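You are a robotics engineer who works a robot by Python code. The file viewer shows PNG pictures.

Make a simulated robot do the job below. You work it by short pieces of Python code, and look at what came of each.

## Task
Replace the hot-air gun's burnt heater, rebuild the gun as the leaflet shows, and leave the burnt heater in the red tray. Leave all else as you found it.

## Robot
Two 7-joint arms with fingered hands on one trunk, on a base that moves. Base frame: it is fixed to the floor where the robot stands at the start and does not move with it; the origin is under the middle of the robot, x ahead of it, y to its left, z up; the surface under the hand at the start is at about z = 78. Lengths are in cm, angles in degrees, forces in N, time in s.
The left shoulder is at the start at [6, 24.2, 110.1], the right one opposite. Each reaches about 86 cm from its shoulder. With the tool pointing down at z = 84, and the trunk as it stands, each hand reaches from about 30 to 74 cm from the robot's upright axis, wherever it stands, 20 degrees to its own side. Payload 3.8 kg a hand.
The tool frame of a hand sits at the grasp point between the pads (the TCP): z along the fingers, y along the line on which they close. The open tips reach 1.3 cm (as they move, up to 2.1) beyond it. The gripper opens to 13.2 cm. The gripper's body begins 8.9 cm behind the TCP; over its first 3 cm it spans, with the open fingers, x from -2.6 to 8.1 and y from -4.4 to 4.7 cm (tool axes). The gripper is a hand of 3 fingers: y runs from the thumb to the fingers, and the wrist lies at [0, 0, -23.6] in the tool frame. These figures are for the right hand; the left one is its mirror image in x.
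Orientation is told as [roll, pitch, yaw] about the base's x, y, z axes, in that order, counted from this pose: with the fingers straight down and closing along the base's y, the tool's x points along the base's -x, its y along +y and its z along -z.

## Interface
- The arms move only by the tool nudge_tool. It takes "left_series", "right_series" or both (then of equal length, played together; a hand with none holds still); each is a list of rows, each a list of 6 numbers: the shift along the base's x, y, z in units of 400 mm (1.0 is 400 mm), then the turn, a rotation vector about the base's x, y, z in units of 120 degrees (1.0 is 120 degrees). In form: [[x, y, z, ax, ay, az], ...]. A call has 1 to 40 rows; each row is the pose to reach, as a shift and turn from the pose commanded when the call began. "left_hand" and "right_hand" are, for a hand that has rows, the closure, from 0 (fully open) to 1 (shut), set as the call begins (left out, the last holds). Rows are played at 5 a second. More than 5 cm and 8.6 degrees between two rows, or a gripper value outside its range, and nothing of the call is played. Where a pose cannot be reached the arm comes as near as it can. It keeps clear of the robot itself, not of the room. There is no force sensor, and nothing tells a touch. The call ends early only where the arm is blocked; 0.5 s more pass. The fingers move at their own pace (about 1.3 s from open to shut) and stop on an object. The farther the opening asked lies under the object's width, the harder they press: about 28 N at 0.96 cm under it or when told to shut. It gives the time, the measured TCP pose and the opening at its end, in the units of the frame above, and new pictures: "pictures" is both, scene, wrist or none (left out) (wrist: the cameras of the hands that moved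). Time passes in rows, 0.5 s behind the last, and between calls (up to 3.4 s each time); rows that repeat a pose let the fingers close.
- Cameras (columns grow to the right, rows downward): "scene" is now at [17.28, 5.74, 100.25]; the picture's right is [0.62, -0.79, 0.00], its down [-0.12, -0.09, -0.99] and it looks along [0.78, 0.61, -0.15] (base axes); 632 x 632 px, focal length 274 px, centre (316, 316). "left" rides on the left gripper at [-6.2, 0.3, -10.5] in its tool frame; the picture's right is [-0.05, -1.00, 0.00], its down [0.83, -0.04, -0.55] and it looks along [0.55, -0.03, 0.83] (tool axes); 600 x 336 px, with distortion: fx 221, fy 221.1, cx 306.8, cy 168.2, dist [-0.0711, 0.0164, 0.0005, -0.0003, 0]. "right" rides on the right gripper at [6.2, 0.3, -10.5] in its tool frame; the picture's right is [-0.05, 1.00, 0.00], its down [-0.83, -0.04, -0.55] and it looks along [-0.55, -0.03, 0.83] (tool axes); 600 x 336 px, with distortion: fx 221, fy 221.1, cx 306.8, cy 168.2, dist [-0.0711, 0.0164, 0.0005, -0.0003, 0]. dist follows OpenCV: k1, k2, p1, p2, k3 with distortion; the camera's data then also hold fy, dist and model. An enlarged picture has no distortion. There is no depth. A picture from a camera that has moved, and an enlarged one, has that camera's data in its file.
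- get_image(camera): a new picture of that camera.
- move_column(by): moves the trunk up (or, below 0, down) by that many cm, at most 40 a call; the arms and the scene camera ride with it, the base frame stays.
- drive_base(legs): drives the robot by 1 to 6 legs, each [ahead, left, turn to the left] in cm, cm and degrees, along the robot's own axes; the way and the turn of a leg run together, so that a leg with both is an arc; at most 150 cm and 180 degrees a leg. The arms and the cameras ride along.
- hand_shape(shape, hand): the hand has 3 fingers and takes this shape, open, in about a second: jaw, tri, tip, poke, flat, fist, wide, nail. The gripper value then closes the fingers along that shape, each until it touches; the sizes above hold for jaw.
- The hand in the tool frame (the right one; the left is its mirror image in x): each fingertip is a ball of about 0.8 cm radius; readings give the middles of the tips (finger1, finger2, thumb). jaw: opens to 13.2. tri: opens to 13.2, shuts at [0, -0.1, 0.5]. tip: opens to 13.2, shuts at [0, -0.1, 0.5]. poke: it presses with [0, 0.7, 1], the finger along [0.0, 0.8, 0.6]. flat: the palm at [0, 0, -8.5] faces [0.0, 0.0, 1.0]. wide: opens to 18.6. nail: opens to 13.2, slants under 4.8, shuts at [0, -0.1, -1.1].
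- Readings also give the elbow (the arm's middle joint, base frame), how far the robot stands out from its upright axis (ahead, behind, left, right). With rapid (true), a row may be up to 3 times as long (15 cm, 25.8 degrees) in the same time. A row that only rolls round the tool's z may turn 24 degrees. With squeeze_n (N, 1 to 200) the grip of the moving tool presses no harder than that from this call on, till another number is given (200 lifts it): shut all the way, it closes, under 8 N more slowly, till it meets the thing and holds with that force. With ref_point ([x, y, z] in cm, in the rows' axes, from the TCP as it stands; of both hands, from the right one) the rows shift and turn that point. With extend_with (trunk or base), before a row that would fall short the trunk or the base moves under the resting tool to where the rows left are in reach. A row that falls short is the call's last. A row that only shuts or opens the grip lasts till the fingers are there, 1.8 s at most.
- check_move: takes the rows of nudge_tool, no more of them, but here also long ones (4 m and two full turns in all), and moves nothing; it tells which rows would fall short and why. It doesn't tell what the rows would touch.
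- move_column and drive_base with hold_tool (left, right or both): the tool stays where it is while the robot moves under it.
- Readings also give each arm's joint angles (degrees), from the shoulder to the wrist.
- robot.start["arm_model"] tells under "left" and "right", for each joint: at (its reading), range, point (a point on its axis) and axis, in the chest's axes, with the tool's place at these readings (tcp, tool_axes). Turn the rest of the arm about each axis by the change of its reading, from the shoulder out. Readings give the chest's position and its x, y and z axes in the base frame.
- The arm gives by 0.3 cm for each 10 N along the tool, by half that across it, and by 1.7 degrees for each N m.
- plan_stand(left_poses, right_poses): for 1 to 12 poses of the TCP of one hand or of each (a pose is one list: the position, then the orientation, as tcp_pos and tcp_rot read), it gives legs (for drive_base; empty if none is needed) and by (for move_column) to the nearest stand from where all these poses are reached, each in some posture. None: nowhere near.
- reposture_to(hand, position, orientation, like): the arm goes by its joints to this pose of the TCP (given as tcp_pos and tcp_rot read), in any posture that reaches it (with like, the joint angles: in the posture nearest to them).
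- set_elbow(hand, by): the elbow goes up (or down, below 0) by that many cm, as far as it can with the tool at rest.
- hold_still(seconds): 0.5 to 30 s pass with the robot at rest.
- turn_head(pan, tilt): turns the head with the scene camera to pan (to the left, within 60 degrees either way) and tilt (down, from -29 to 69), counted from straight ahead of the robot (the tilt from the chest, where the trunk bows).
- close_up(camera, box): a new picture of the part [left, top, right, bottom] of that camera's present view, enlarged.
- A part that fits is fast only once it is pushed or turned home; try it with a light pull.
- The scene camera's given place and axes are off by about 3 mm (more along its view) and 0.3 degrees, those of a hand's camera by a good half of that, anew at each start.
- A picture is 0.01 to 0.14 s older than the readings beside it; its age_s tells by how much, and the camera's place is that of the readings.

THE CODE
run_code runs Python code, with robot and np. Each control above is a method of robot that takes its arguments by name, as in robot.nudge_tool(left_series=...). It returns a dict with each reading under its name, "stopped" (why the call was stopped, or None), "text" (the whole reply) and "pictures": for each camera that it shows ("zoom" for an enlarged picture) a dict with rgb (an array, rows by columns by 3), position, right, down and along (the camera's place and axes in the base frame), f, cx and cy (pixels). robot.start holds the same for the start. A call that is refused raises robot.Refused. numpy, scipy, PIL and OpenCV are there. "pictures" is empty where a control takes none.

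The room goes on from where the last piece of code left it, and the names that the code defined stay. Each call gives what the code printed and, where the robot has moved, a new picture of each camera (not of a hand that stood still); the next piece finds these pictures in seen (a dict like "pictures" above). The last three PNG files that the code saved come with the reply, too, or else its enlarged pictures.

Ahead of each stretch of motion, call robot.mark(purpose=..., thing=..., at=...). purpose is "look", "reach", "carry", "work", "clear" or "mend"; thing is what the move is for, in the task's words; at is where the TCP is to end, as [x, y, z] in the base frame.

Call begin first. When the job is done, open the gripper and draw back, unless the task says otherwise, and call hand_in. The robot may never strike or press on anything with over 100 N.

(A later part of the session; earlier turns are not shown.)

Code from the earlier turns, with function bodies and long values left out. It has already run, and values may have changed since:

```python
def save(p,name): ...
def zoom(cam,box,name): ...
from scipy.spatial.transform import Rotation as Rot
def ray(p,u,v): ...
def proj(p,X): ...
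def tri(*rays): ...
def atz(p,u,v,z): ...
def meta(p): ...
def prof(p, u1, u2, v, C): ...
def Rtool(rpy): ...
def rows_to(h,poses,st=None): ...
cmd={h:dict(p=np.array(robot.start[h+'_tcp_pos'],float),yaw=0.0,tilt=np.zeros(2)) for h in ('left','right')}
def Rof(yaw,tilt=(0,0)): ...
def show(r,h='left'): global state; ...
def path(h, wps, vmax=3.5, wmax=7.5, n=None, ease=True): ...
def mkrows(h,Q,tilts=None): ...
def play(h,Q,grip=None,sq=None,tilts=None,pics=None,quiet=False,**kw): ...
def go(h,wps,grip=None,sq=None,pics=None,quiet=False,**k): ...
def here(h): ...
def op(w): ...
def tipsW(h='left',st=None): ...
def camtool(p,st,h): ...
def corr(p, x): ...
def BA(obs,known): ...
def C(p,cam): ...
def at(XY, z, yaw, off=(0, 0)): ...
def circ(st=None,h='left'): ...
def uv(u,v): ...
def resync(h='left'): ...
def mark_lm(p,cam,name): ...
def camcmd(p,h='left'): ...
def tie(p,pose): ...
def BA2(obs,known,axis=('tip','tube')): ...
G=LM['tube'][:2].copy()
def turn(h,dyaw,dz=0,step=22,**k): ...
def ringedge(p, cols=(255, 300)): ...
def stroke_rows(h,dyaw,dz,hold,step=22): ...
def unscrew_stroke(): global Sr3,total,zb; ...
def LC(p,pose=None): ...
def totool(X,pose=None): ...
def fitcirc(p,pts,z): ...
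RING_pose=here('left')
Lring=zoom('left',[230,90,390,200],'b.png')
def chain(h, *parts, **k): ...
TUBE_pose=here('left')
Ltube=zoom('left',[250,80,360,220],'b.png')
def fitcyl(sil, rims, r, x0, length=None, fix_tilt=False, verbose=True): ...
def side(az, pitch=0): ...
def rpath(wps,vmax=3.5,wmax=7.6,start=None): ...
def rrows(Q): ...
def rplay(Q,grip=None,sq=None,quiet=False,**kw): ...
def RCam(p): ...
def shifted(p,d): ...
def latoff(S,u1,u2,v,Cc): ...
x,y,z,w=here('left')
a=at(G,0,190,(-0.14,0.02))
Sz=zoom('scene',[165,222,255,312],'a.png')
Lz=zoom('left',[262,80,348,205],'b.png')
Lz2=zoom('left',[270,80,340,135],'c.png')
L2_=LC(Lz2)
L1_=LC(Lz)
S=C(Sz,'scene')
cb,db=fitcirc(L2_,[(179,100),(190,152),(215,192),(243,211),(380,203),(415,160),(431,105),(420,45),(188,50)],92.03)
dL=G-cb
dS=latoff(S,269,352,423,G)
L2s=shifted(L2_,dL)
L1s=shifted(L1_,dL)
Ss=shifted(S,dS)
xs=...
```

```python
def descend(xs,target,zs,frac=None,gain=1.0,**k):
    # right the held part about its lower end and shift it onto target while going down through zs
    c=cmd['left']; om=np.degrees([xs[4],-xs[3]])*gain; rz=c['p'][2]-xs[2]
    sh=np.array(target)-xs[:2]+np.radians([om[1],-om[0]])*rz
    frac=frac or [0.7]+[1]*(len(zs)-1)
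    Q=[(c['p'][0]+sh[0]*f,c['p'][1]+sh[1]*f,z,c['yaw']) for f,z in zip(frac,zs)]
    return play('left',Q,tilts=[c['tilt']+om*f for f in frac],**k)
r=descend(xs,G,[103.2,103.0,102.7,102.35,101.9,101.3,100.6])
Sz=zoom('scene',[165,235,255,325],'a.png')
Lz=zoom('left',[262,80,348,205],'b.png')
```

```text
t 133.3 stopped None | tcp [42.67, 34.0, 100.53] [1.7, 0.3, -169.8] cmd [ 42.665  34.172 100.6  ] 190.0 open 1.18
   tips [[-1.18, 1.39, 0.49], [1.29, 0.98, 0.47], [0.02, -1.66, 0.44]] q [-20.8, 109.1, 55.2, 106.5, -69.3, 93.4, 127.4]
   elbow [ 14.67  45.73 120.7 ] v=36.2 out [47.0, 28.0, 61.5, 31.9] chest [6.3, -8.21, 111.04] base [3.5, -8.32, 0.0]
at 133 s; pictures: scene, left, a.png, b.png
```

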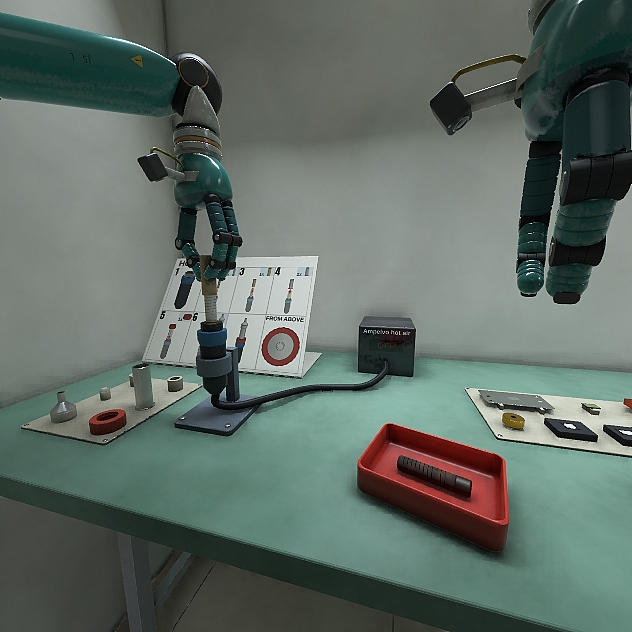

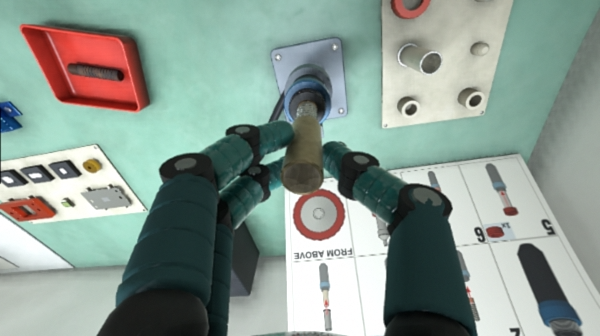

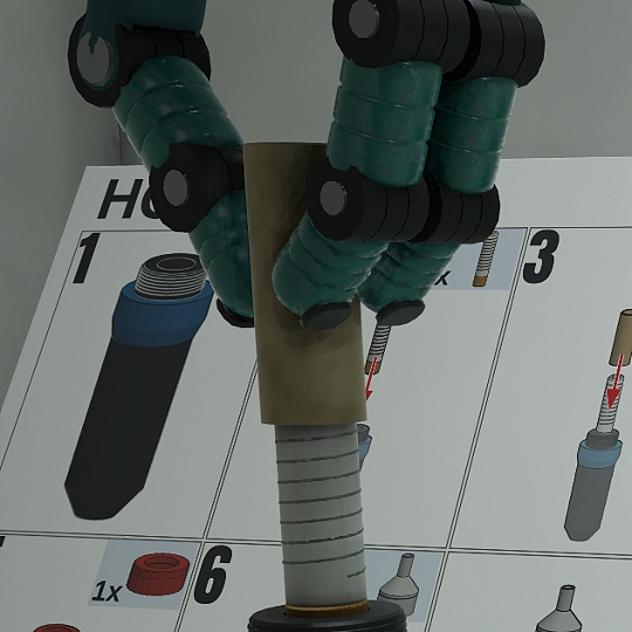

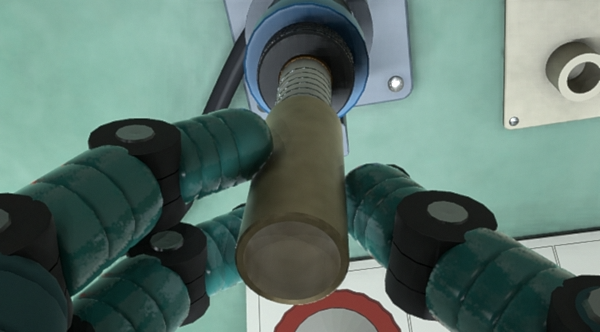

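```python
x,y,z,w=here('left'); x+=0.03; y-=0.015
r=play('left',[(x,y,zz,w) for zz in (100.1,99.3,98.4,97.6,97.05,96.75,96.64)])
Sk=zoom('scene',[175,270,250,345],'a.png')
print(prof(C(Sk,'scene'),244,370,450,G))
```

```text
t 135.0 stopped None | tcp [42.75, 34.35, 96.64] [1.7, 0.5, -169.8] cmd [42.695 34.157 96.64 ] 190.0 open 1.18
   tips [[-1.18, 1.39, 0.49], [1.29, 0.98, 0.47], [0.02, -1.66, 0.44]] q [-23.3, 108.6, 51.0, 109.2, -71.7, 86.8, 127.5]
   elbow [ 14.48  45.84 120.44] v=36.3 out [47.0, 28.0, 61.7, 31.9] chest [6.3, -8.22, 111.04] base [3.5, -8.32, 0.0]
dia 2.07 off -0.05 z 93.01
at 135 s; pictures: scene, left, a.png
```

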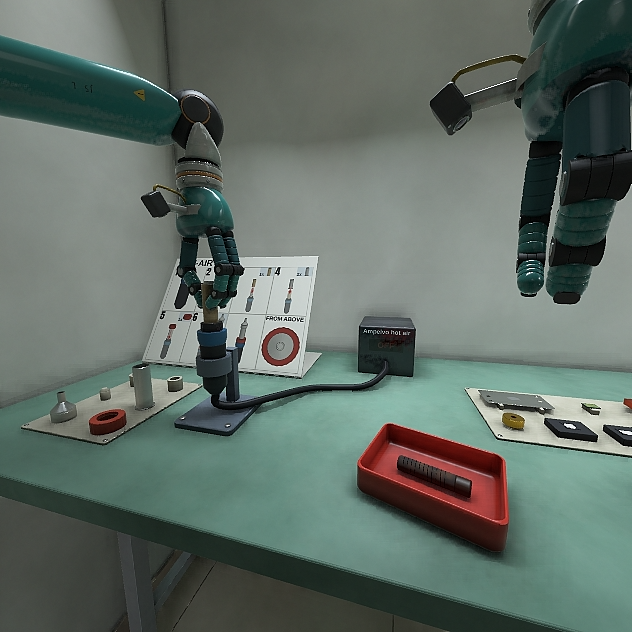

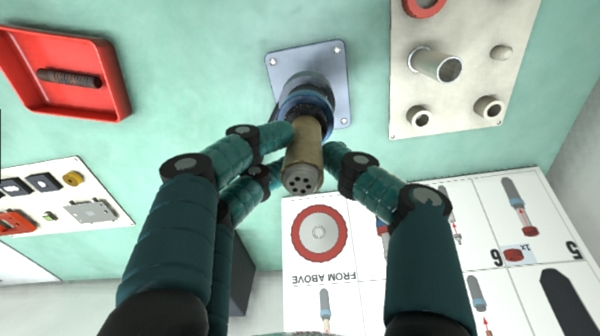

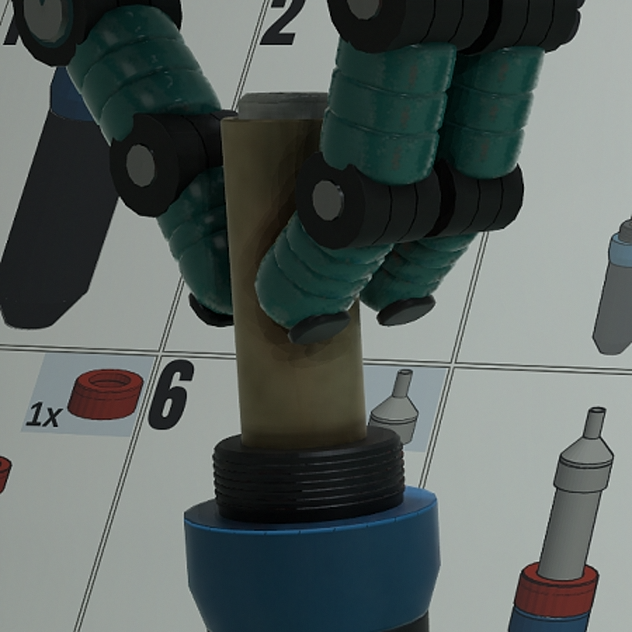

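```python
def gotilt(wps,tilt_end=(0,0),start=0.2,grip=None,**k):
    Q=path('left',wps,**k); t0=cmd['left']['tilt'].copy(); N=len(Q)
    f=np.clip((np.arange(1,N+1)/N-start)/(0.8-start),0,1)
    return play('left',Q,grip=grip,tilts=[t0+(np.array(tilt_end)-t0)*a for a in f])
c,d=fitcirc(LC(Ltube,TUBE_pose),[(225,262),(356,264),(291,213),(291,312)],85.39); print(c,d); TB=c
x,y,z,w=here('left')
robot.mark(purpose='clear',thing='mica sleeve',at=[x,y,102])
r=play('left',[here('left')],grip=op(4.2),quiet=True)
robot.mark(purpose='reach',thing='steel tube',at=[TB[0],TB[1],82.4])
r=gotilt([(x,y,101.4,190),(41.2,37.5,102,193),(37.6,44.8,94,202),(TB[0],TB[1],88.0,205)],vmax=3.2)
Lz=zoom('left',[260,85,350,165],'a.png')
Sz=zoom('scene',[110,345,180,415],'b.png')
St=zoom('scene',[175,270,250,345],'c.png')
```

```text
[36.969 46.285] 2.4806999062909454
t 139.0 stopped None | tcp [36.95, 46.33, 88.0] [0.1, -0.4, -155.2] cmd [36.969 46.285 88.   ] 205.0 open 4.09
   tips [[-1.23, 2.92, 0.59], [1.25, 2.9, 0.47], [0.0, -2.97, 0.43]] q [-25.3, 90.4, 44.1, 104.9, -86.0, 86.7, 123.8]
   elbow [  7.13  48.21 113.22] v=41.4 out [47.0, 28.0, 62.7, 31.9] chest [6.31, -8.22, 111.03] base [3.5, -8.32, 0.0]
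at 139 s; pictures: scene, left, a.png, b.png, c.png
```

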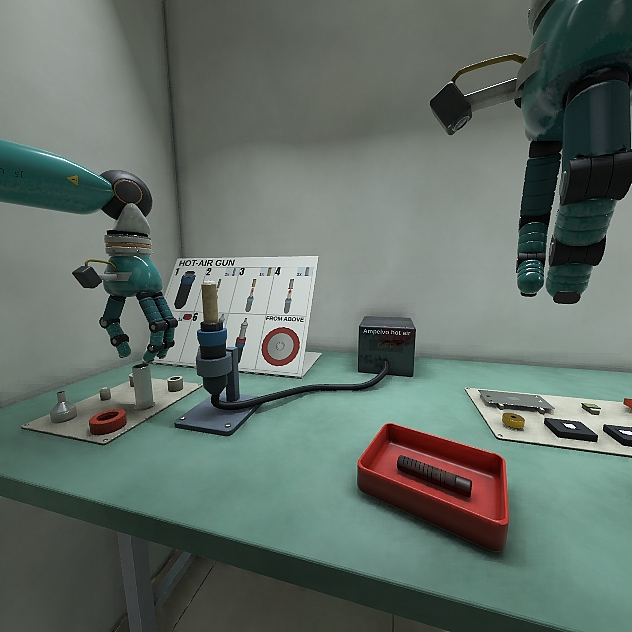

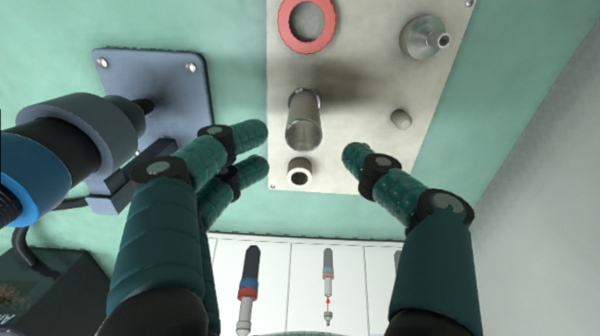

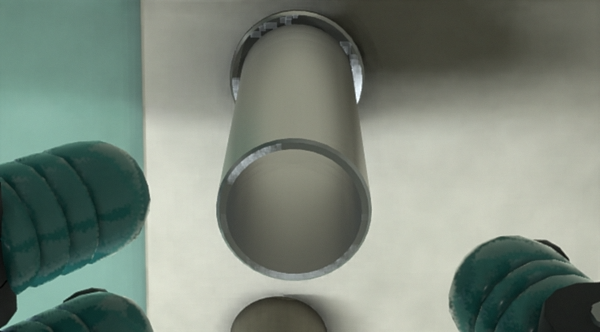

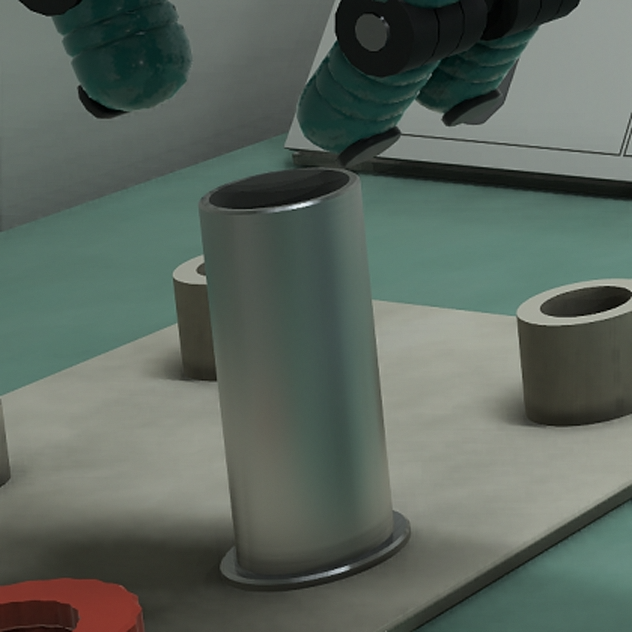

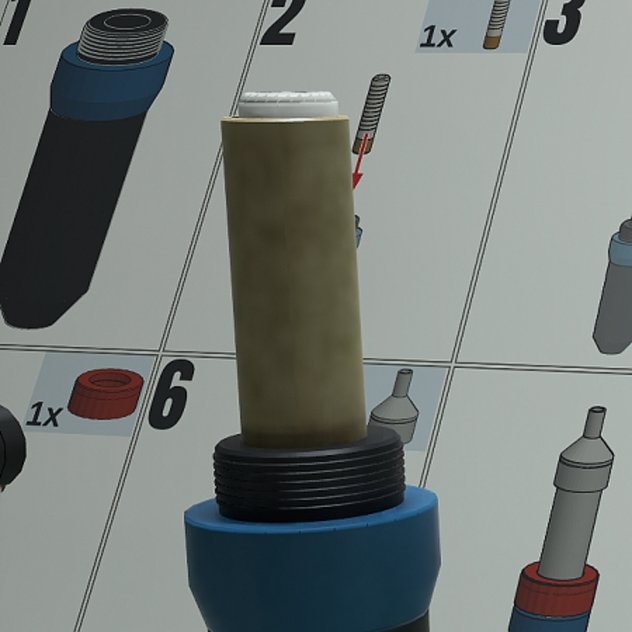

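```python
c,d=fitcirc(LC(Lz),[(217,208),(371,210),(294,138),(294,280)],85.39); print(c,d)
print(prof(C(Sz,'scene'),199,360,191,c),prof(C(Sz,'scene'),220,411,549,c))
print('sleeve',prof(C(St,'scene'),221,349,119,G),'heater',prof(C(St,'scene'),238,338,100,G))
TB=c
r=go('left',[at(TB,82.4,205,(0.0,0.15))],vmax=2.2,quiet=True)
r=play('left',[here('left')],grip=1.0,sq=12)
print(circ())
x,y,z,w=here('left')
a=at(G,0,190,(0,0.15))
robot.mark(purpose='carry',thing='steel tube over the sleeve',at=[a[0],a[1],97.3])
r=go('left',[(x,y,84.5,205),(x+0.6,y-1.2,93,203),(40,40,103,196),(42.1,35.6,105.3,191),(a[0],a[1],103.9,190)],vmax=3)
print(circ())
Sz=zoom('scene',[163,212,263,312],'a.png')
Lz=zoom('left',[255,80,355,215],'b.png')
Lz2=zoom('left',[270,80,340,135],'c.png')
```

```text
[36.929 46.06 ] 2.4708637423421074
dia 2.42 off -0.16 z 85.38 dia 2.94 off -0.15 z 78.49
sleeve dia 2.06 off -0.08 z 98.78 heater dia 1.61 off -0.02 z 99.11
t 141.8 stopped None | tcp [36.83, 46.1, 82.43] [0.1, -0.4, -155.2] cmd [36.866 46.196 82.4  ] 205.0 open 1.55
   tips [[-1.19, 1.39, 0.43], [1.21, 1.6, 0.53], [0.02, -1.87, 0.32]] q [-25.3, 92.6, 32.9, 104.9, -87.4, 75.4, 124.5]
   elbow [  7.94  48.33 113.46] v=41.2 out [47.0, 28.0, 62.6, 31.9] chest [6.32, -8.21, 111.02] base [3.5, -8.32, 0.0]
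(array([0.138, 0.028]), np.float64(2.204311114965744))
t 144.7 stopped None | tcp [42.45, 34.18, 103.92] [0.1, 0.1, -169.5] cmd [ 42.553  34.164 103.9  ] 190.0 open 1.47
   tips [[-1.19, 1.39, 0.43], [1.21, 1.6, 0.53], [0.02, -1.87, 0.32]] q [-17.0, 110.7, 56.6, 104.4, -68.0, 99.4, 128.3]
   elbow [ 15.49  45.56 121.62] v=35.7 out [47.0, 28.0, 61.1, 31.9] chest [6.32, -8.21, 111.02] base [3.5, -8.32, 0.0]
(array([0.138, 0.028]), np.float64(2.204311114965744))
at 145 s; pictures: scene, left, a.png, b.png, c.png
```

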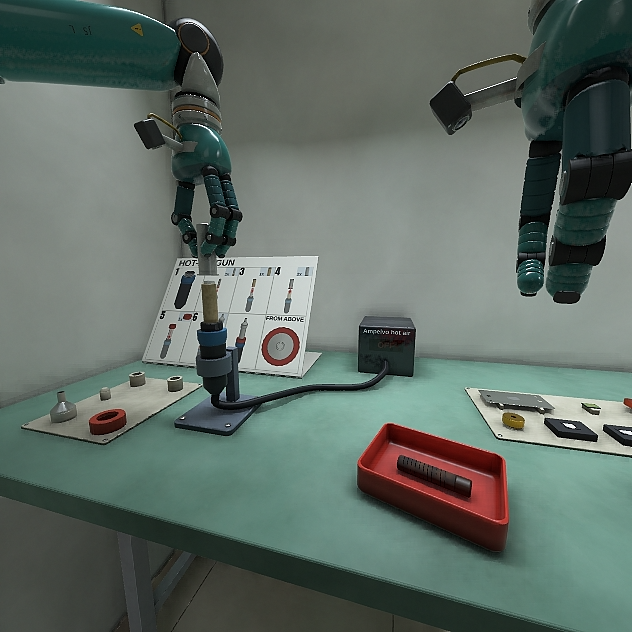

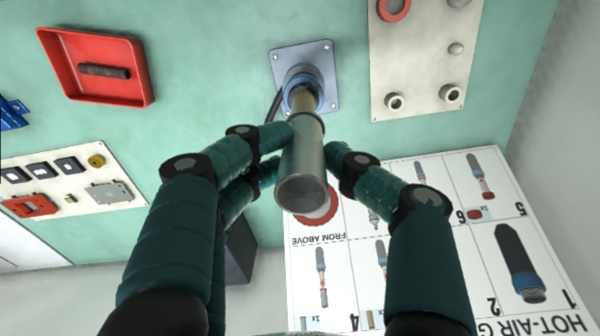

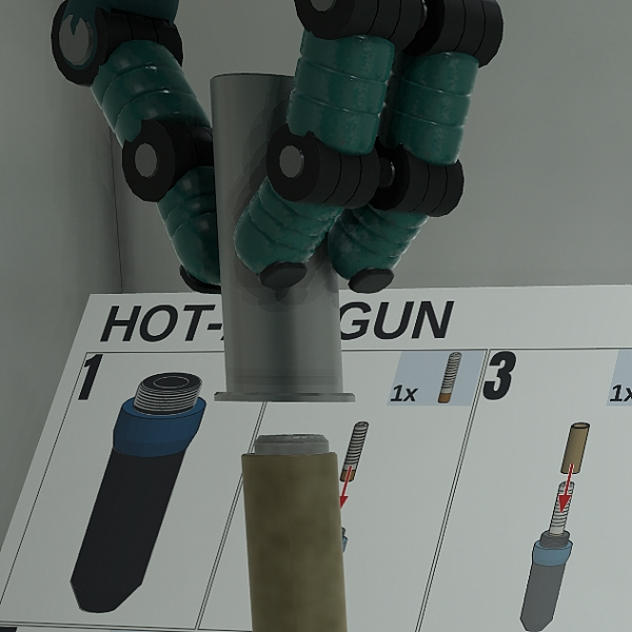

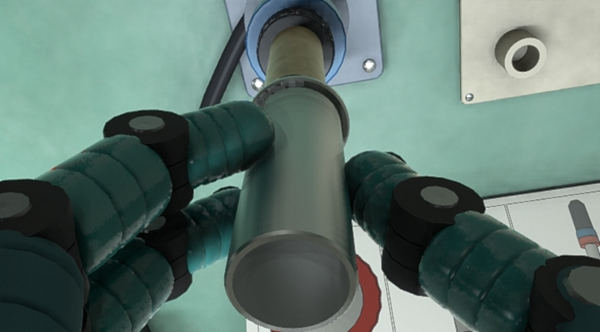

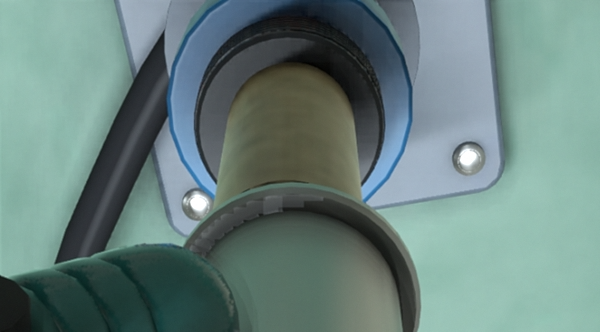

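```python
L2_=LC(Lz2); L1_=LC(Lz); S=C(Sz,'scene')
cb,db=fitcirc(L2_,[(168,100),(178,155),(203,192),(365,201),(398,160),(413,105),(403,45),(178,45)],92.03); print('blue',cb,db)
dL=G-cb; dS=latoff(S,254,328,441,G); print(dL,dS)
L2s=shifted(L2_,dL);L1s=shifted(L1_,dL);Ss=shifted(S,dS)
xv=fitcyl([(Ss,q) for q in [(242,456),(337,454),(252,625),(346,625)]]+[(L2s,q) for q in [(215,198),(361,196),(228,115),(354,115)]],
 [(L2s,q,0,1.03) for q in [(240,90),(262,70),(293,62),(325,72),(347,97)]]+[(Ss,(290,456),5.6,1.03)],1.03,[G[0],G[1],93.22],fix_tilt=True)
xt=fitcyl([(Ss,q) for q in [(210,77),(218,240),(226,390),(342,390),(339,300)]]+[(Ss,(215,397),1.5),(Ss,(355,397),1.5),(L1s,(351,215)),(L1s,(238,215))],
 [(Ss,(285,401),0.0,1.5)]+[(L2s,q,0,1.5) for q in [(188,243),(215,209),(250,189),(292,182),(340,192),(385,222),(412,265),(421,300)]]
 +[(L1s,q,7.0,1.235) for q in [(224,280),(357,286),(291,230)]],1.235,[G[0],G[1],99.87])
print('need',xv[:2]-xt[:2],'sleeve off',xv[:2]-G)
```

```text
blue [42.651 33.959] 4.225375699160826
[-0.072  0.057] [ 0.041 -0.024]
bottom [42.557 34.052 93.209] tilt deg [-0. -0.] res [-0.01 -0.02  0.01 -0.03  0.   -0.02  0.02  0.   -0.02 -0.01 -0.   -0.   -0.01  0.01]
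bottom [ 42.623  34.186 100.046] tilt deg [ 0.377 -0.575] res [ 0.01  0.03  0.03 -0.02 -0.   -0.   -0.01 -0.01 -0.03  0.01 -0.03  0.    0.01  0.01 -0.02 -0.03 -0.04 -0.   -0.   -0.03 -0.01]
need [-0.065 -0.135] sleeve off [-0.022  0.036]
at 145 s; pictures: none, as the robot has not moved
```

```python
print(prof(Ss,215,355,401,G))
r=descend(xt,xv[:2]+[0.02,-0.005],[103.75,103.45,103.1,102.85,102.6,102.3,101.9,101.5])
Sz=zoom('scene',[163,235,263,335],'a.png')
Lz=zoom('left',[255,80,355,215],'b.png')
```

```text
dia 2.98 off -0.06 z 100.02
t 146.7 stopped None | tcp [42.56, 33.96, 101.48] [0.4, 0.4, -170.1] cmd [ 42.483  34.063 101.5  ] 190.0 open 1.57
   tips [[-1.21, 1.62, 0.47], [1.21, 1.6, 0.53], [-0.06, -1.68, 0.39]] q [-18.3, 109.6, 54.4, 106.8, -69.3, 95.5, 128.2]
   elbow [ 15.07  45.45 121.  ] v=35.7 out [47.0, 28.0, 61.4, 31.9] chest [6.31, -8.21, 111.02] base [3.5, -8.32, 0.0]
at 147 s; pictures: scene, left, a.png, b.png
```

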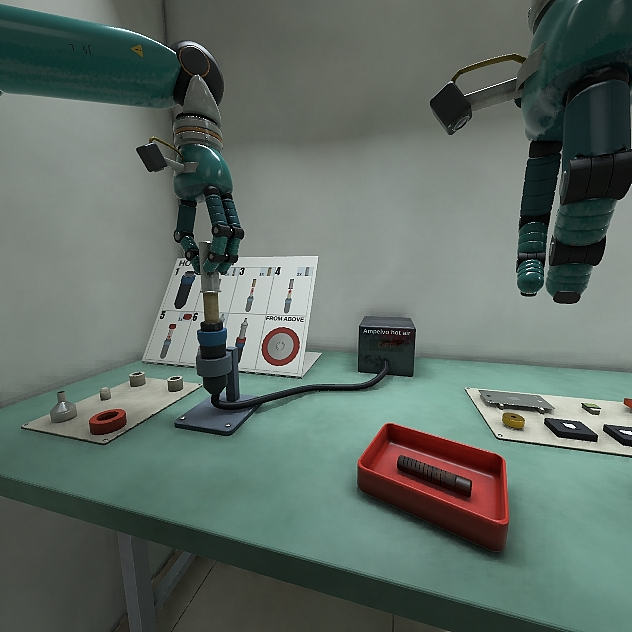

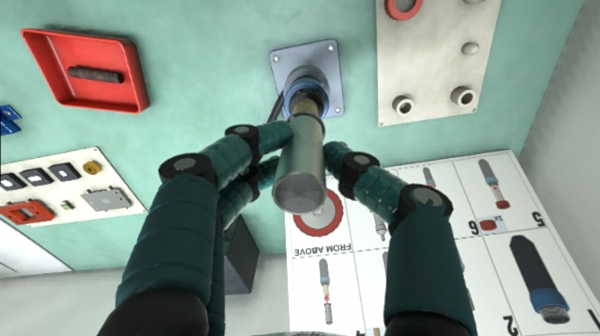

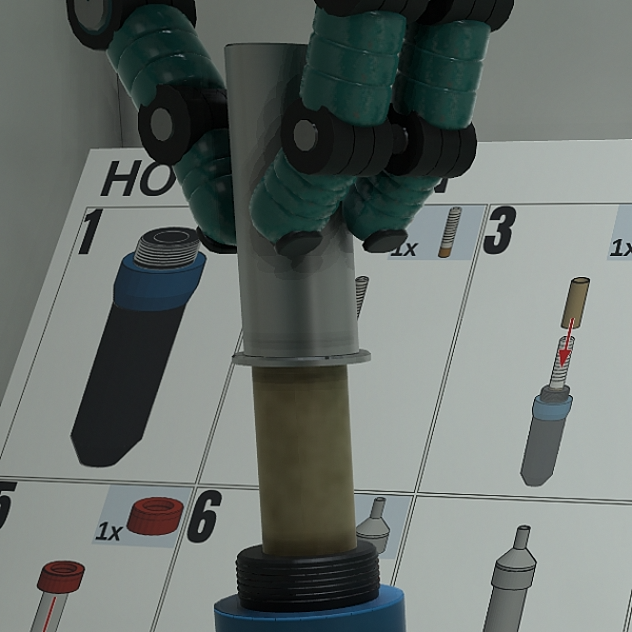

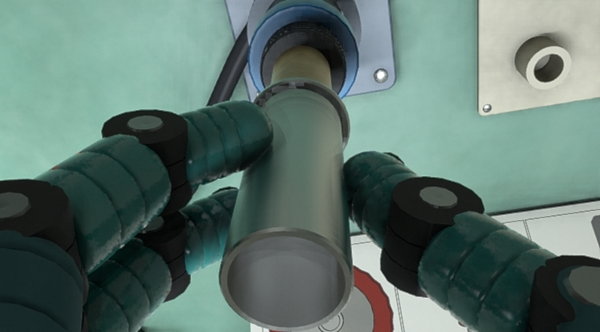

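```python
x,y,z,w=here('left'); x-=0.03; y+=0.03
r=play('left',[(x,y,zz,w) for zz in (101,100.2,99.3,98.4,97.75,97.35,97.12,97.05)])
Sz=zoom('scene',[170,262,255,347],'a.png')
Lz=zoom('left',[255,80,355,215],'b.png')
```

```text
t 148.5 stopped None | tcp [42.57, 34.08, 97.1] [0.4, 0.4, -170.1] cmd [42.453 34.093 97.05 ] 190.0 open 1.57
   tips [[-1.21, 1.62, 0.47], [1.21, 1.6, 0.53], [-0.06, -1.68, 0.39]] q [-21.0, 108.9, 50.0, 109.8, -72.1, 88.4, 128.3]
   elbow [ 15.05  45.94 120.35] v=36.2 out [47.0, 28.0, 61.7, 31.9] chest [6.31, -8.22, 111.02] base [3.5, -8.32, 0.0]
at 149 s; pictures: scene, left, a.png, b.png
```

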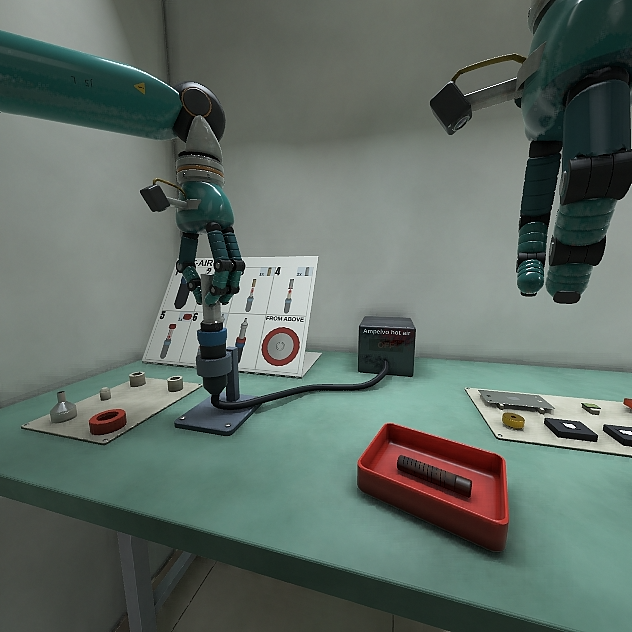

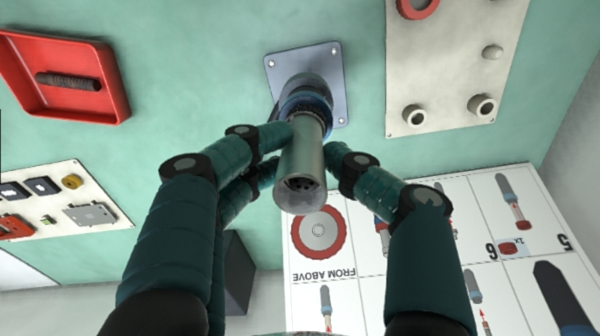

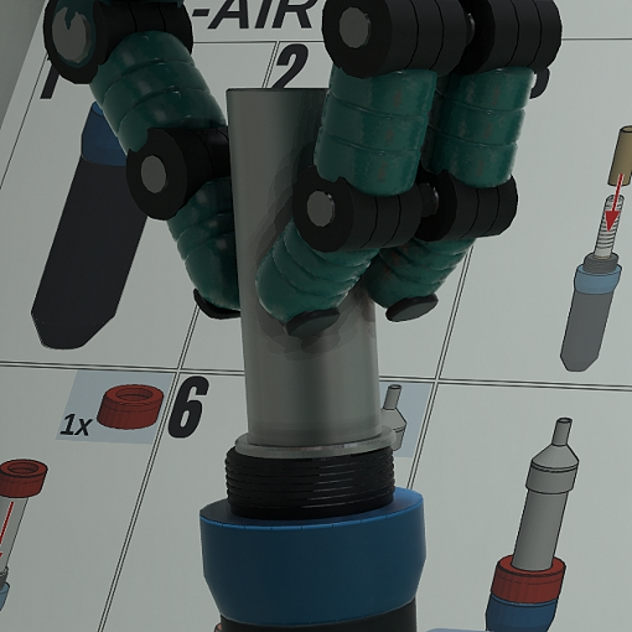

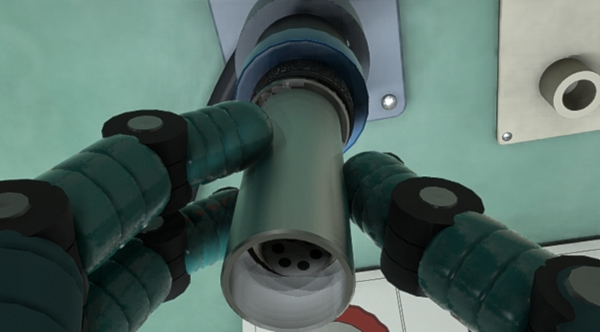

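```python
x,y,z,w=here('left'); x-=0.09; y+=0.055
r=play('left',[(x,y,97.14,w),(x,y,97.1,w)],quiet=True)
robot.mark(purpose='clear',thing='steel tube',at=[x,y,102.5])
r=play('left',[here('left')],grip=op(5.2),quiet=True)
c,d=fitcirc(LC(Lring,RING_pose),[(172,200),(396,205),(284,297),(200,135),(370,140)],80.04); print(c,d)
c2,d2=fitcirc(LC(Lring,RING_pose),[(215,203),(352,207),(284,148),(284,267)],80.04); print(c2,d2); RG=c2
robot.mark(purpose='reach',thing='red ring',at=[RG[0],RG[1],79.9])
r=gotilt([(x,y,102.5,191),(39.5,36.8,103,194),(32.6,42.2,92,203),(RG[0],RG[1],86,205),(RG[0],RG[1],83.0,205)],vmax=3.2,grip=op(5.8))
Lz=zoom('left',[245,75,365,185],'a.png')
Sz=zoom('scene',[72,385,142,455],'b.png')
St=zoom('scene',[175,265,250,340],'c.png')
```

```text
[31.    43.454] 4.219965939322588
[31.032 43.465] 2.608129085692915
t 153.6 stopped None | tcp [31.2, 43.52, 82.94] [0.1, -0.3, -154.9] cmd [31.032 43.465 83.   ] 205.0 open 5.72
   tips [[-1.17, 3.69, 0.61], [1.23, 3.67, 0.55], [0.05, -3.79, 0.42]] q [-26.1, 77.1, 42.0, 118.8, -96.1, 87.7, 128.5]
   elbow [  1.8   47.75 107.68] v=43.1 out [47.0, 28.0, 62.1, 31.9] chest [6.31, -8.34, 111.1] base [3.5, -8.32, 0.0]
at 154 s; pictures: scene, left, a.png, b.png, c.png
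```

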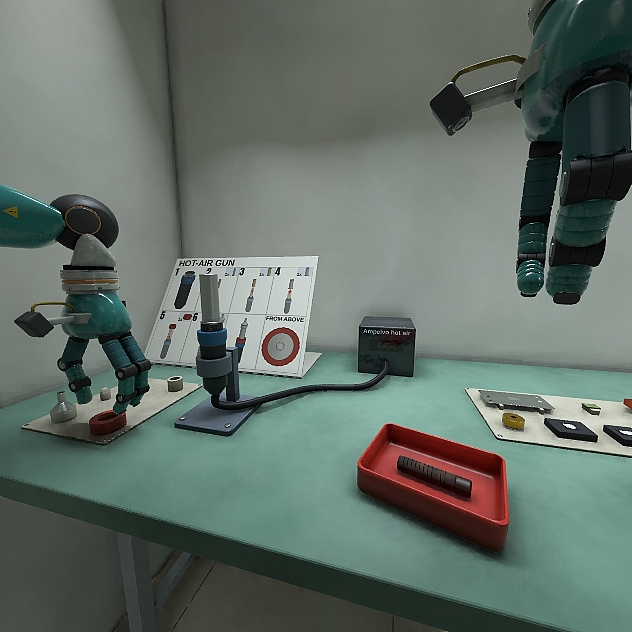

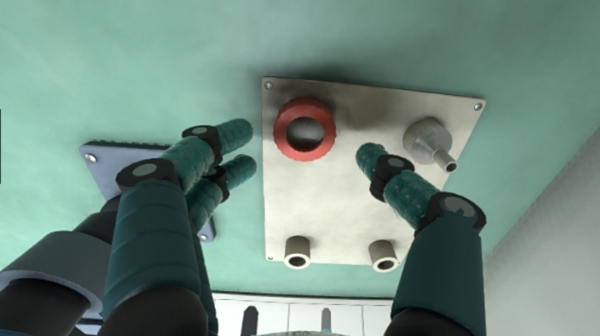

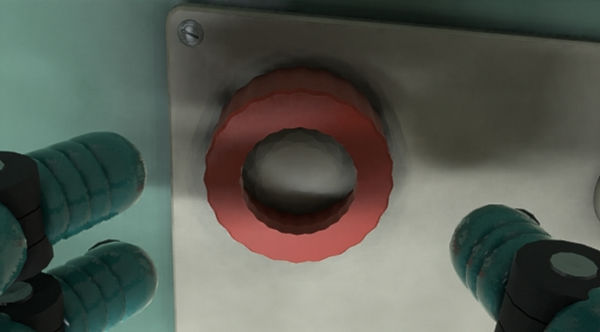

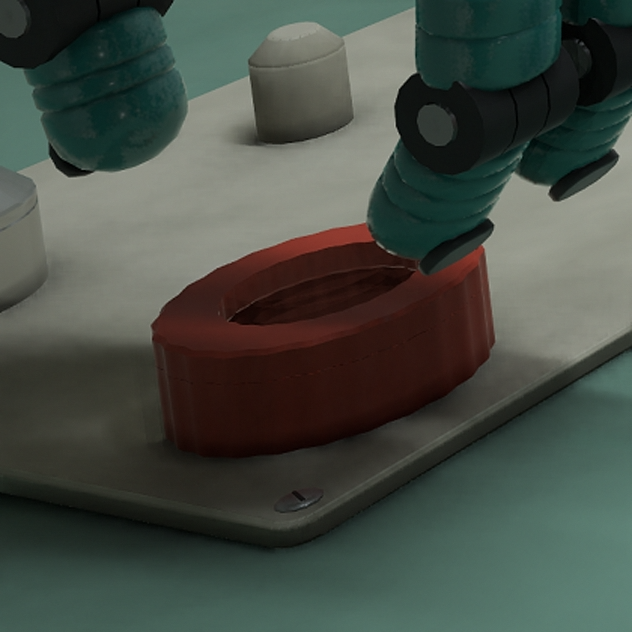

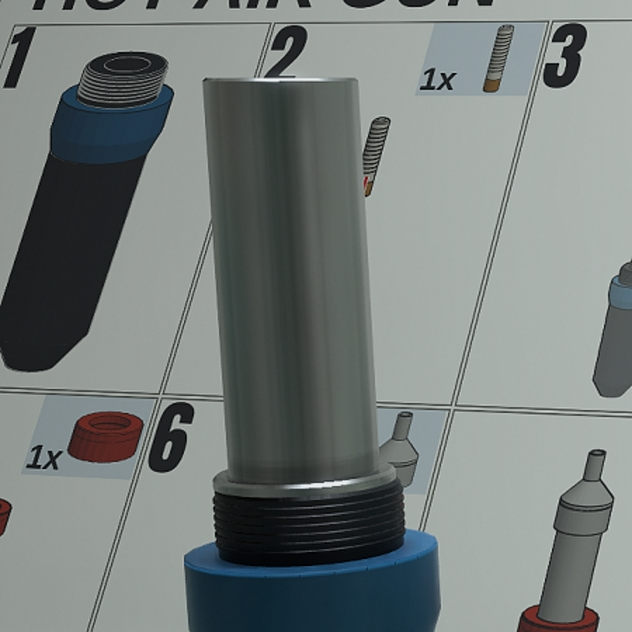

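```python
c,d=fitcirc(LC(Lz),[(241,180),(358,182),(300,127),(300,235)],80.04); print(c,d)
print('tube',prof(C(St,'scene'),203,359,80,G),prof(C(St,'scene'),213,395,478,G),'stub',prof(C(St,'scene'),213,405,505,G))
RG=c
r=go('left',[at(RG,79.93,205,(0.0,0.08))],vmax=1.6,quiet=True)
r=play('left',[here('left')],grip=1.0,sq=22)
print(circ())
x,y,z,w=here('left')
a=at(G,0,212,(0,0.1))
robot.mark(purpose='carry',thing='red ring over the tube',at=[a[0],a[1],94.3])
r=go('left',[(x,y,82,205),(x+1,y-0.6,92,207),(38.5,37.5,102,211),(41.8,34.8,103.5,212),(a[0],a[1],102.4,212)],vmax=3.2)
print(circ())
Sz=zoom('scene',[168,228,253,313],'a.png')
Lz=zoom('left',[255,85,355,205],'b.png')
```

```text
[31.1   43.396] 2.6544840231533415
tube dia 2.49 off -0.07 z 100.19 dia 2.98 off -0.08 z 93.28 stub dia 3.16 off -0.02 z 92.79
t 156.3 stopped None | tcp [31.06, 43.41, 80.03] [0.1, -0.2, -154.9] cmd [31.066 43.469 79.93 ] 205.0 open 3.37
   tips [[-1.29, 2.41, 0.5], [1.24, 2.47, 0.57], [-0.05, -2.5, 0.37]] q [-25.0, 76.7, 36.0, 118.0, -99.2, 83.5, 128.5]
   elbow [  1.62  47.29 107.44] v=42.8 out [47.0, 28.0, 62.1, 31.9] chest [6.31, -8.35, 111.1] base [3.5, -8.32, 0.0]
(array([0.03 , 0.132]), np.float64(3.6658494378728474))
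t 159.1 stopped None | tcp [42.5, 34.02, 102.51] [-0.1, -0.1, -148.2] cmd [ 42.526  34.101 102.4  ] 212.0 open 3.37
   tips [[-1.29, 2.41, 0.5], [1.24, 2.47, 0.57], [-0.05, -2.5, 0.37]] q [-20.4, 110.5, 57.3, 105.6, -68.8, 97.0, 150.0]
   elbow [ 15.35  45.72 121.52] v=35.9 out [47.0, 28.0, 61.2, 31.9] chest [6.3, -8.34, 111.13] base [3.5, -8.32, 0.0]
(array([0.03 , 0.132]), np.float64(3.6658494378728474))
at 159 s; pictures: scene, left, a.png, b.png
```

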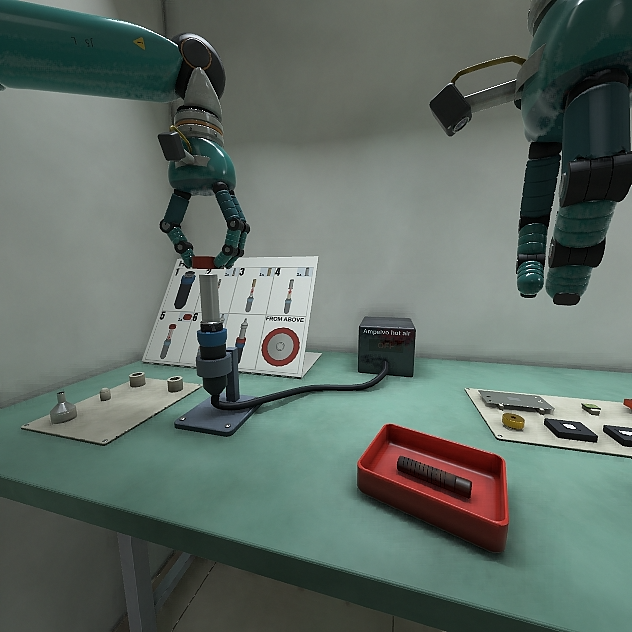

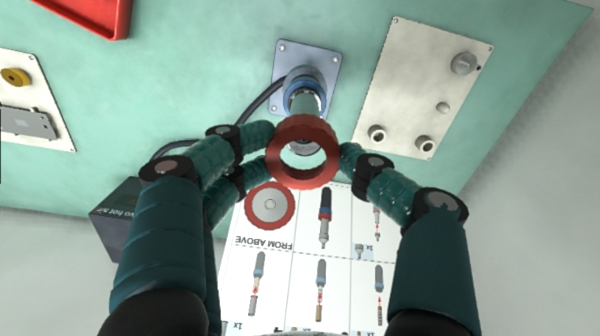

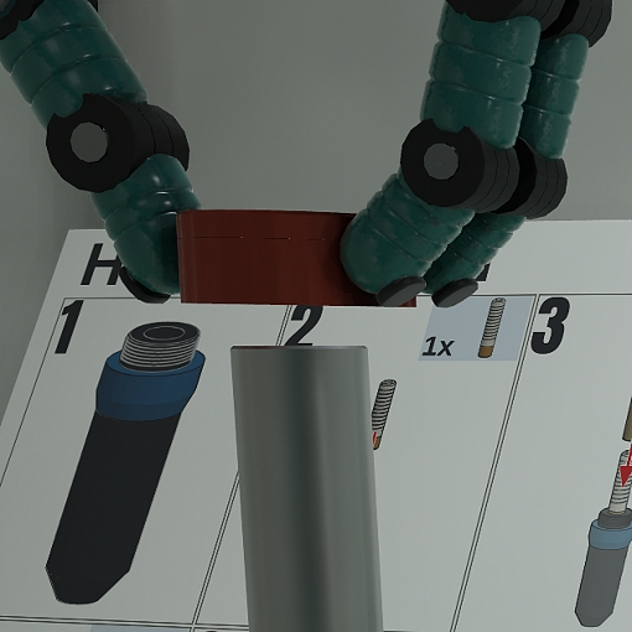

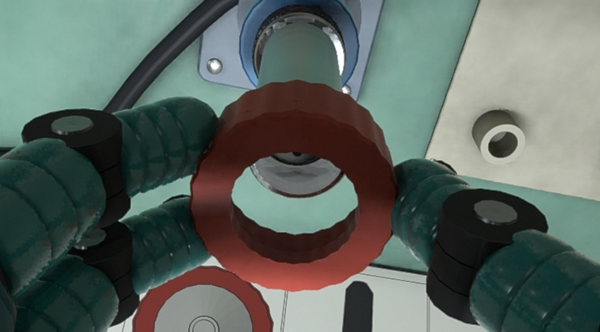

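```python
S=C(Sz,'scene'); L=LC(Lz)
print('ring',prof(S,181,416,304,G),'tube',prof(S,231,368,348,G))
xr=fitcyl([(S,(177,216)),(S,(181,300)),(S,(416,304))],[(S,(200,302.5),0,2.1),(S,(290,304),0,2.1),(S,(370,306),0,2.1),(S,(290,210),1.68,2.1)]+[(L,q,1.68,1.31) for q in [(231,205),(358,207),(295,151),(295,264)]]+[(L,(297,81),0,2.1),(L,(295,290),1.68,2.1),(L,(191,200),1.68,2.1)],2.1,[G[0],G[1],101.0])
xt=fitcyl([(S,(231,349)),(S,(368,349)),(S,(248,625)),(S,(382,625)),(L,(258,85)),(L,(341,88))],[(S,(300,346),7.0,1.235)]+[(L,q,7.0,1.235) for q in [(253,172),(275,192),(297,198),(320,194),(342,176)]],1.235,[G[0],G[1],93.2],fix_tilt=True)
print('need',xt[:2]-(xr[:2]+1.4*xr[3:5]), xt[:2]-G)
```

```text
ring dia 4.24 off -0.01 z 101.03 tube dia 2.48 off -0.07 z 100.19
bottom [ 42.608  34.064 101.032] tilt deg [ 0.97  -1.988] res [ 0.05  0.03  0.01  0.03 -0.    0.    0.02 -0.   -0.07 -0.01  0.03 -0.02 -0.03  0.01]
bottom [42.518 34.015 93.248] tilt deg [ 0.001 -0.   ] res [ 0.02 -0.02  0.04 -0.04 -0.01 -0.07  0.02  0.01  0.02  0.03  0.01 -0.03]
need [-0.114 -0.   ] [-0.062 -0.001]
at 159 s; pictures: none, as the robot has not moved
```

```python
r=descend(xr,xt[:2]+[0.01,0],[102.1,101.5,100.9,100.5,100.15,99.7,99.0,98.0,97.0,96.1,95.5],gain=0.7)
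Sz=zoom('scene',[168,262,253,347],'a.png')
Lz=zoom('left',[250,100,360,260],'b.png')
```

```text
t 161.6 stopped None | tcp [42.39, 34.01, 95.42] [1.6, -0.4, -147.9] cmd [42.429 34.085 95.5  ] 212.0 open 3.37
   tips [[-1.29, 2.41, 0.5], [1.24, 2.47, 0.57], [-0.05, -2.5, 0.37]] q [-24.4, 108.3, 50.3, 110.6, -72.6, 85.0, 150.0]
   elbow [ 14.55  45.98 120.11] v=36.4 out [47.0, 28.0, 61.9, 31.9] chest [6.3, -8.35, 111.14] base [3.5, -8.32, 0.0]
at 162 s; pictures: scene, left, a.png, b.png
```

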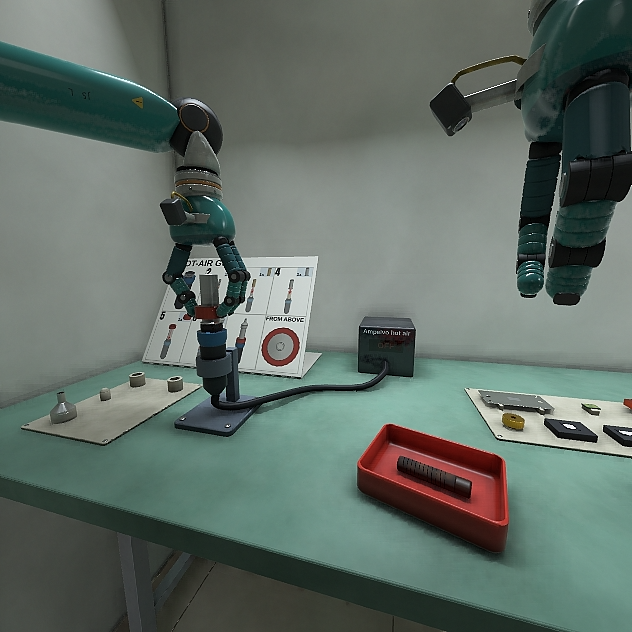

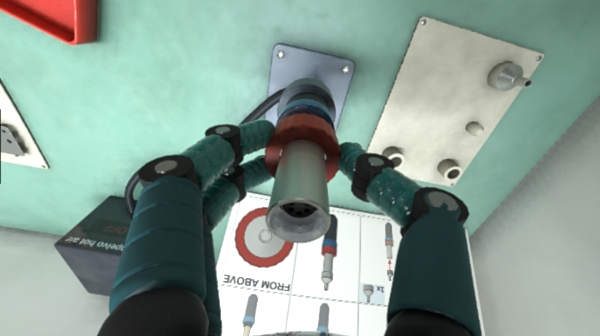

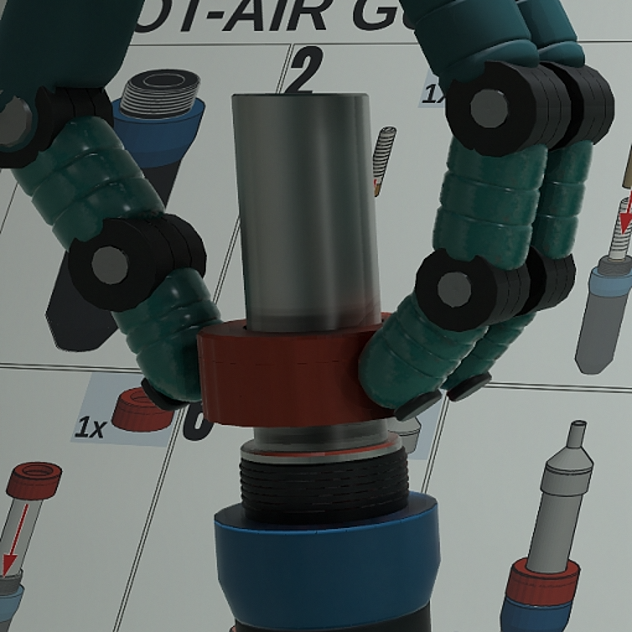

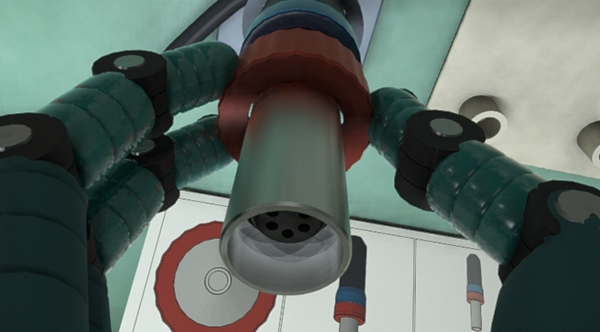

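```python
x,y,z,w=here('left'); x+=0.07; y-=0.04
robot.mark(purpose='work',thing='red ring: screw it on',at=[G[0],G[1],93.7])
r=play('left',[(x,y,zz,w) for zz in (95.25,94.9,94.55,94.25,94.03,93.88)])
Sr4=zoom('scene',[180,295,245,360],'c.png'); print(ringedge(Sr4))
Lz=zoom('left',[250,100,360,260],'b.png')
```

```text
t 163.0 stopped None | tcp [42.35, 34.13, 94.09] [1.5, -0.2, -147.9] cmd [42.499 34.045 93.88 ] 212.0 open 3.37
   tips [[-1.29, 2.41, 0.5], [1.24, 2.47, 0.57], [-0.05, -2.5, 0.37]] q [-25.4, 108.8, 48.6, 111.0, -73.5, 82.3, 150.1]
   elbow [ 14.69  46.19 120.34] v=36.6 out [47.0, 28.0, 61.8, 31.9] chest [6.34, -8.29, 111.17] base [3.49, -8.32, 0.0]
(np.float64(329.9), np.float64(92.671))
at 163 s; pictures: scene, left, c.png, b.png
```

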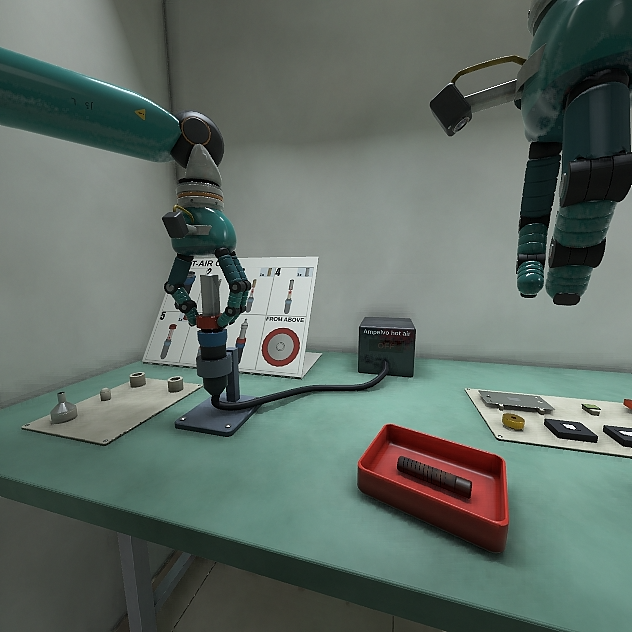

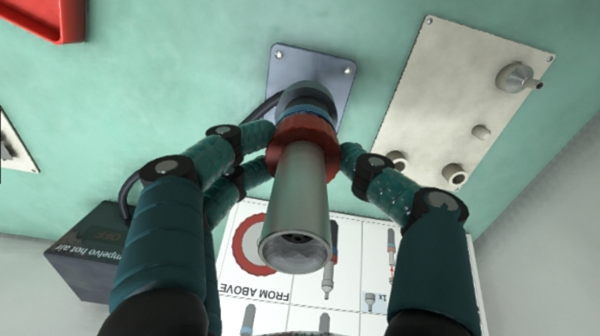

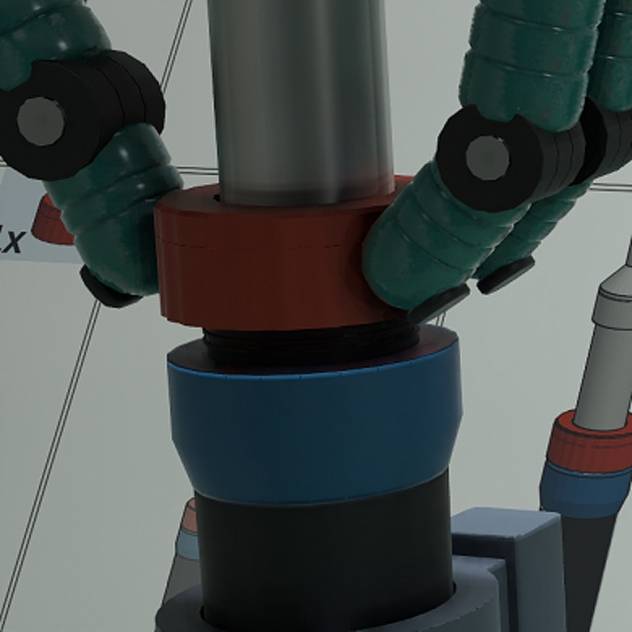

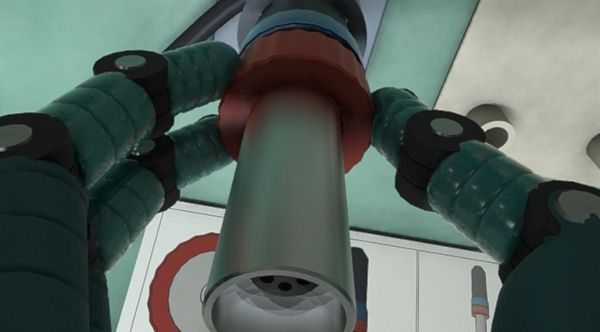

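```python
def orbit(dyaw,dz,step=21):
    x,y,z,w=here('left'); t0=cmd['left']['tilt'].copy(); N=int(np.ceil(abs(dyaw)/step+1.0))
    v=np.ones(N); v[0]=0.4; v[-1]=0.5; t=np.cumsum(v)/v.sum(); Q=[];T=[]
    for a in t:
        M=Rot.from_euler('z',dyaw*a,degrees=True).as_matrix()[:2,:2]
        q=G+M@(np.array([x,y])-G)*(1-0.5*a); Q.append((q[0],q[1],z+dz*a,w+dyaw*a)); T.append(M@t0*(1-a))
    return Q,T
Q,T=orbit(-305,-0.12)
try:
    r=play('left',Q,tilts=T)
except robot.Refused as e:
    print('refused',e)
Sr5=zoom('scene',[180,295,245,360],'c.png')
try: print(ringedge(Sr5,(280,320)))
except Exception as e: print(e)
```

```text
t 166.6 stopped None | tcp [42.55, 33.85, 93.87] [0.0, 0.0, -92.8] cmd [42.544 33.992 93.76 ] -93.0 open 3.36
   tips [[-1.29, 2.41, 0.5], [1.18, 2.39, 0.52], [0.03, -2.57, 0.42]] q [-12.1, 109.8, 35.1, 111.9, -73.6, 82.7, -153.7]
   elbow [ 15.29  45.81 120.42] v=36.0 out [46.9, 28.0, 61.7, 31.9] chest [6.34, -8.32, 111.16] base [3.5, -8.32, 0.0]
(np.float64(337.0), np.float64(92.55))
at 167 s; pictures: scene, left, c.png
```

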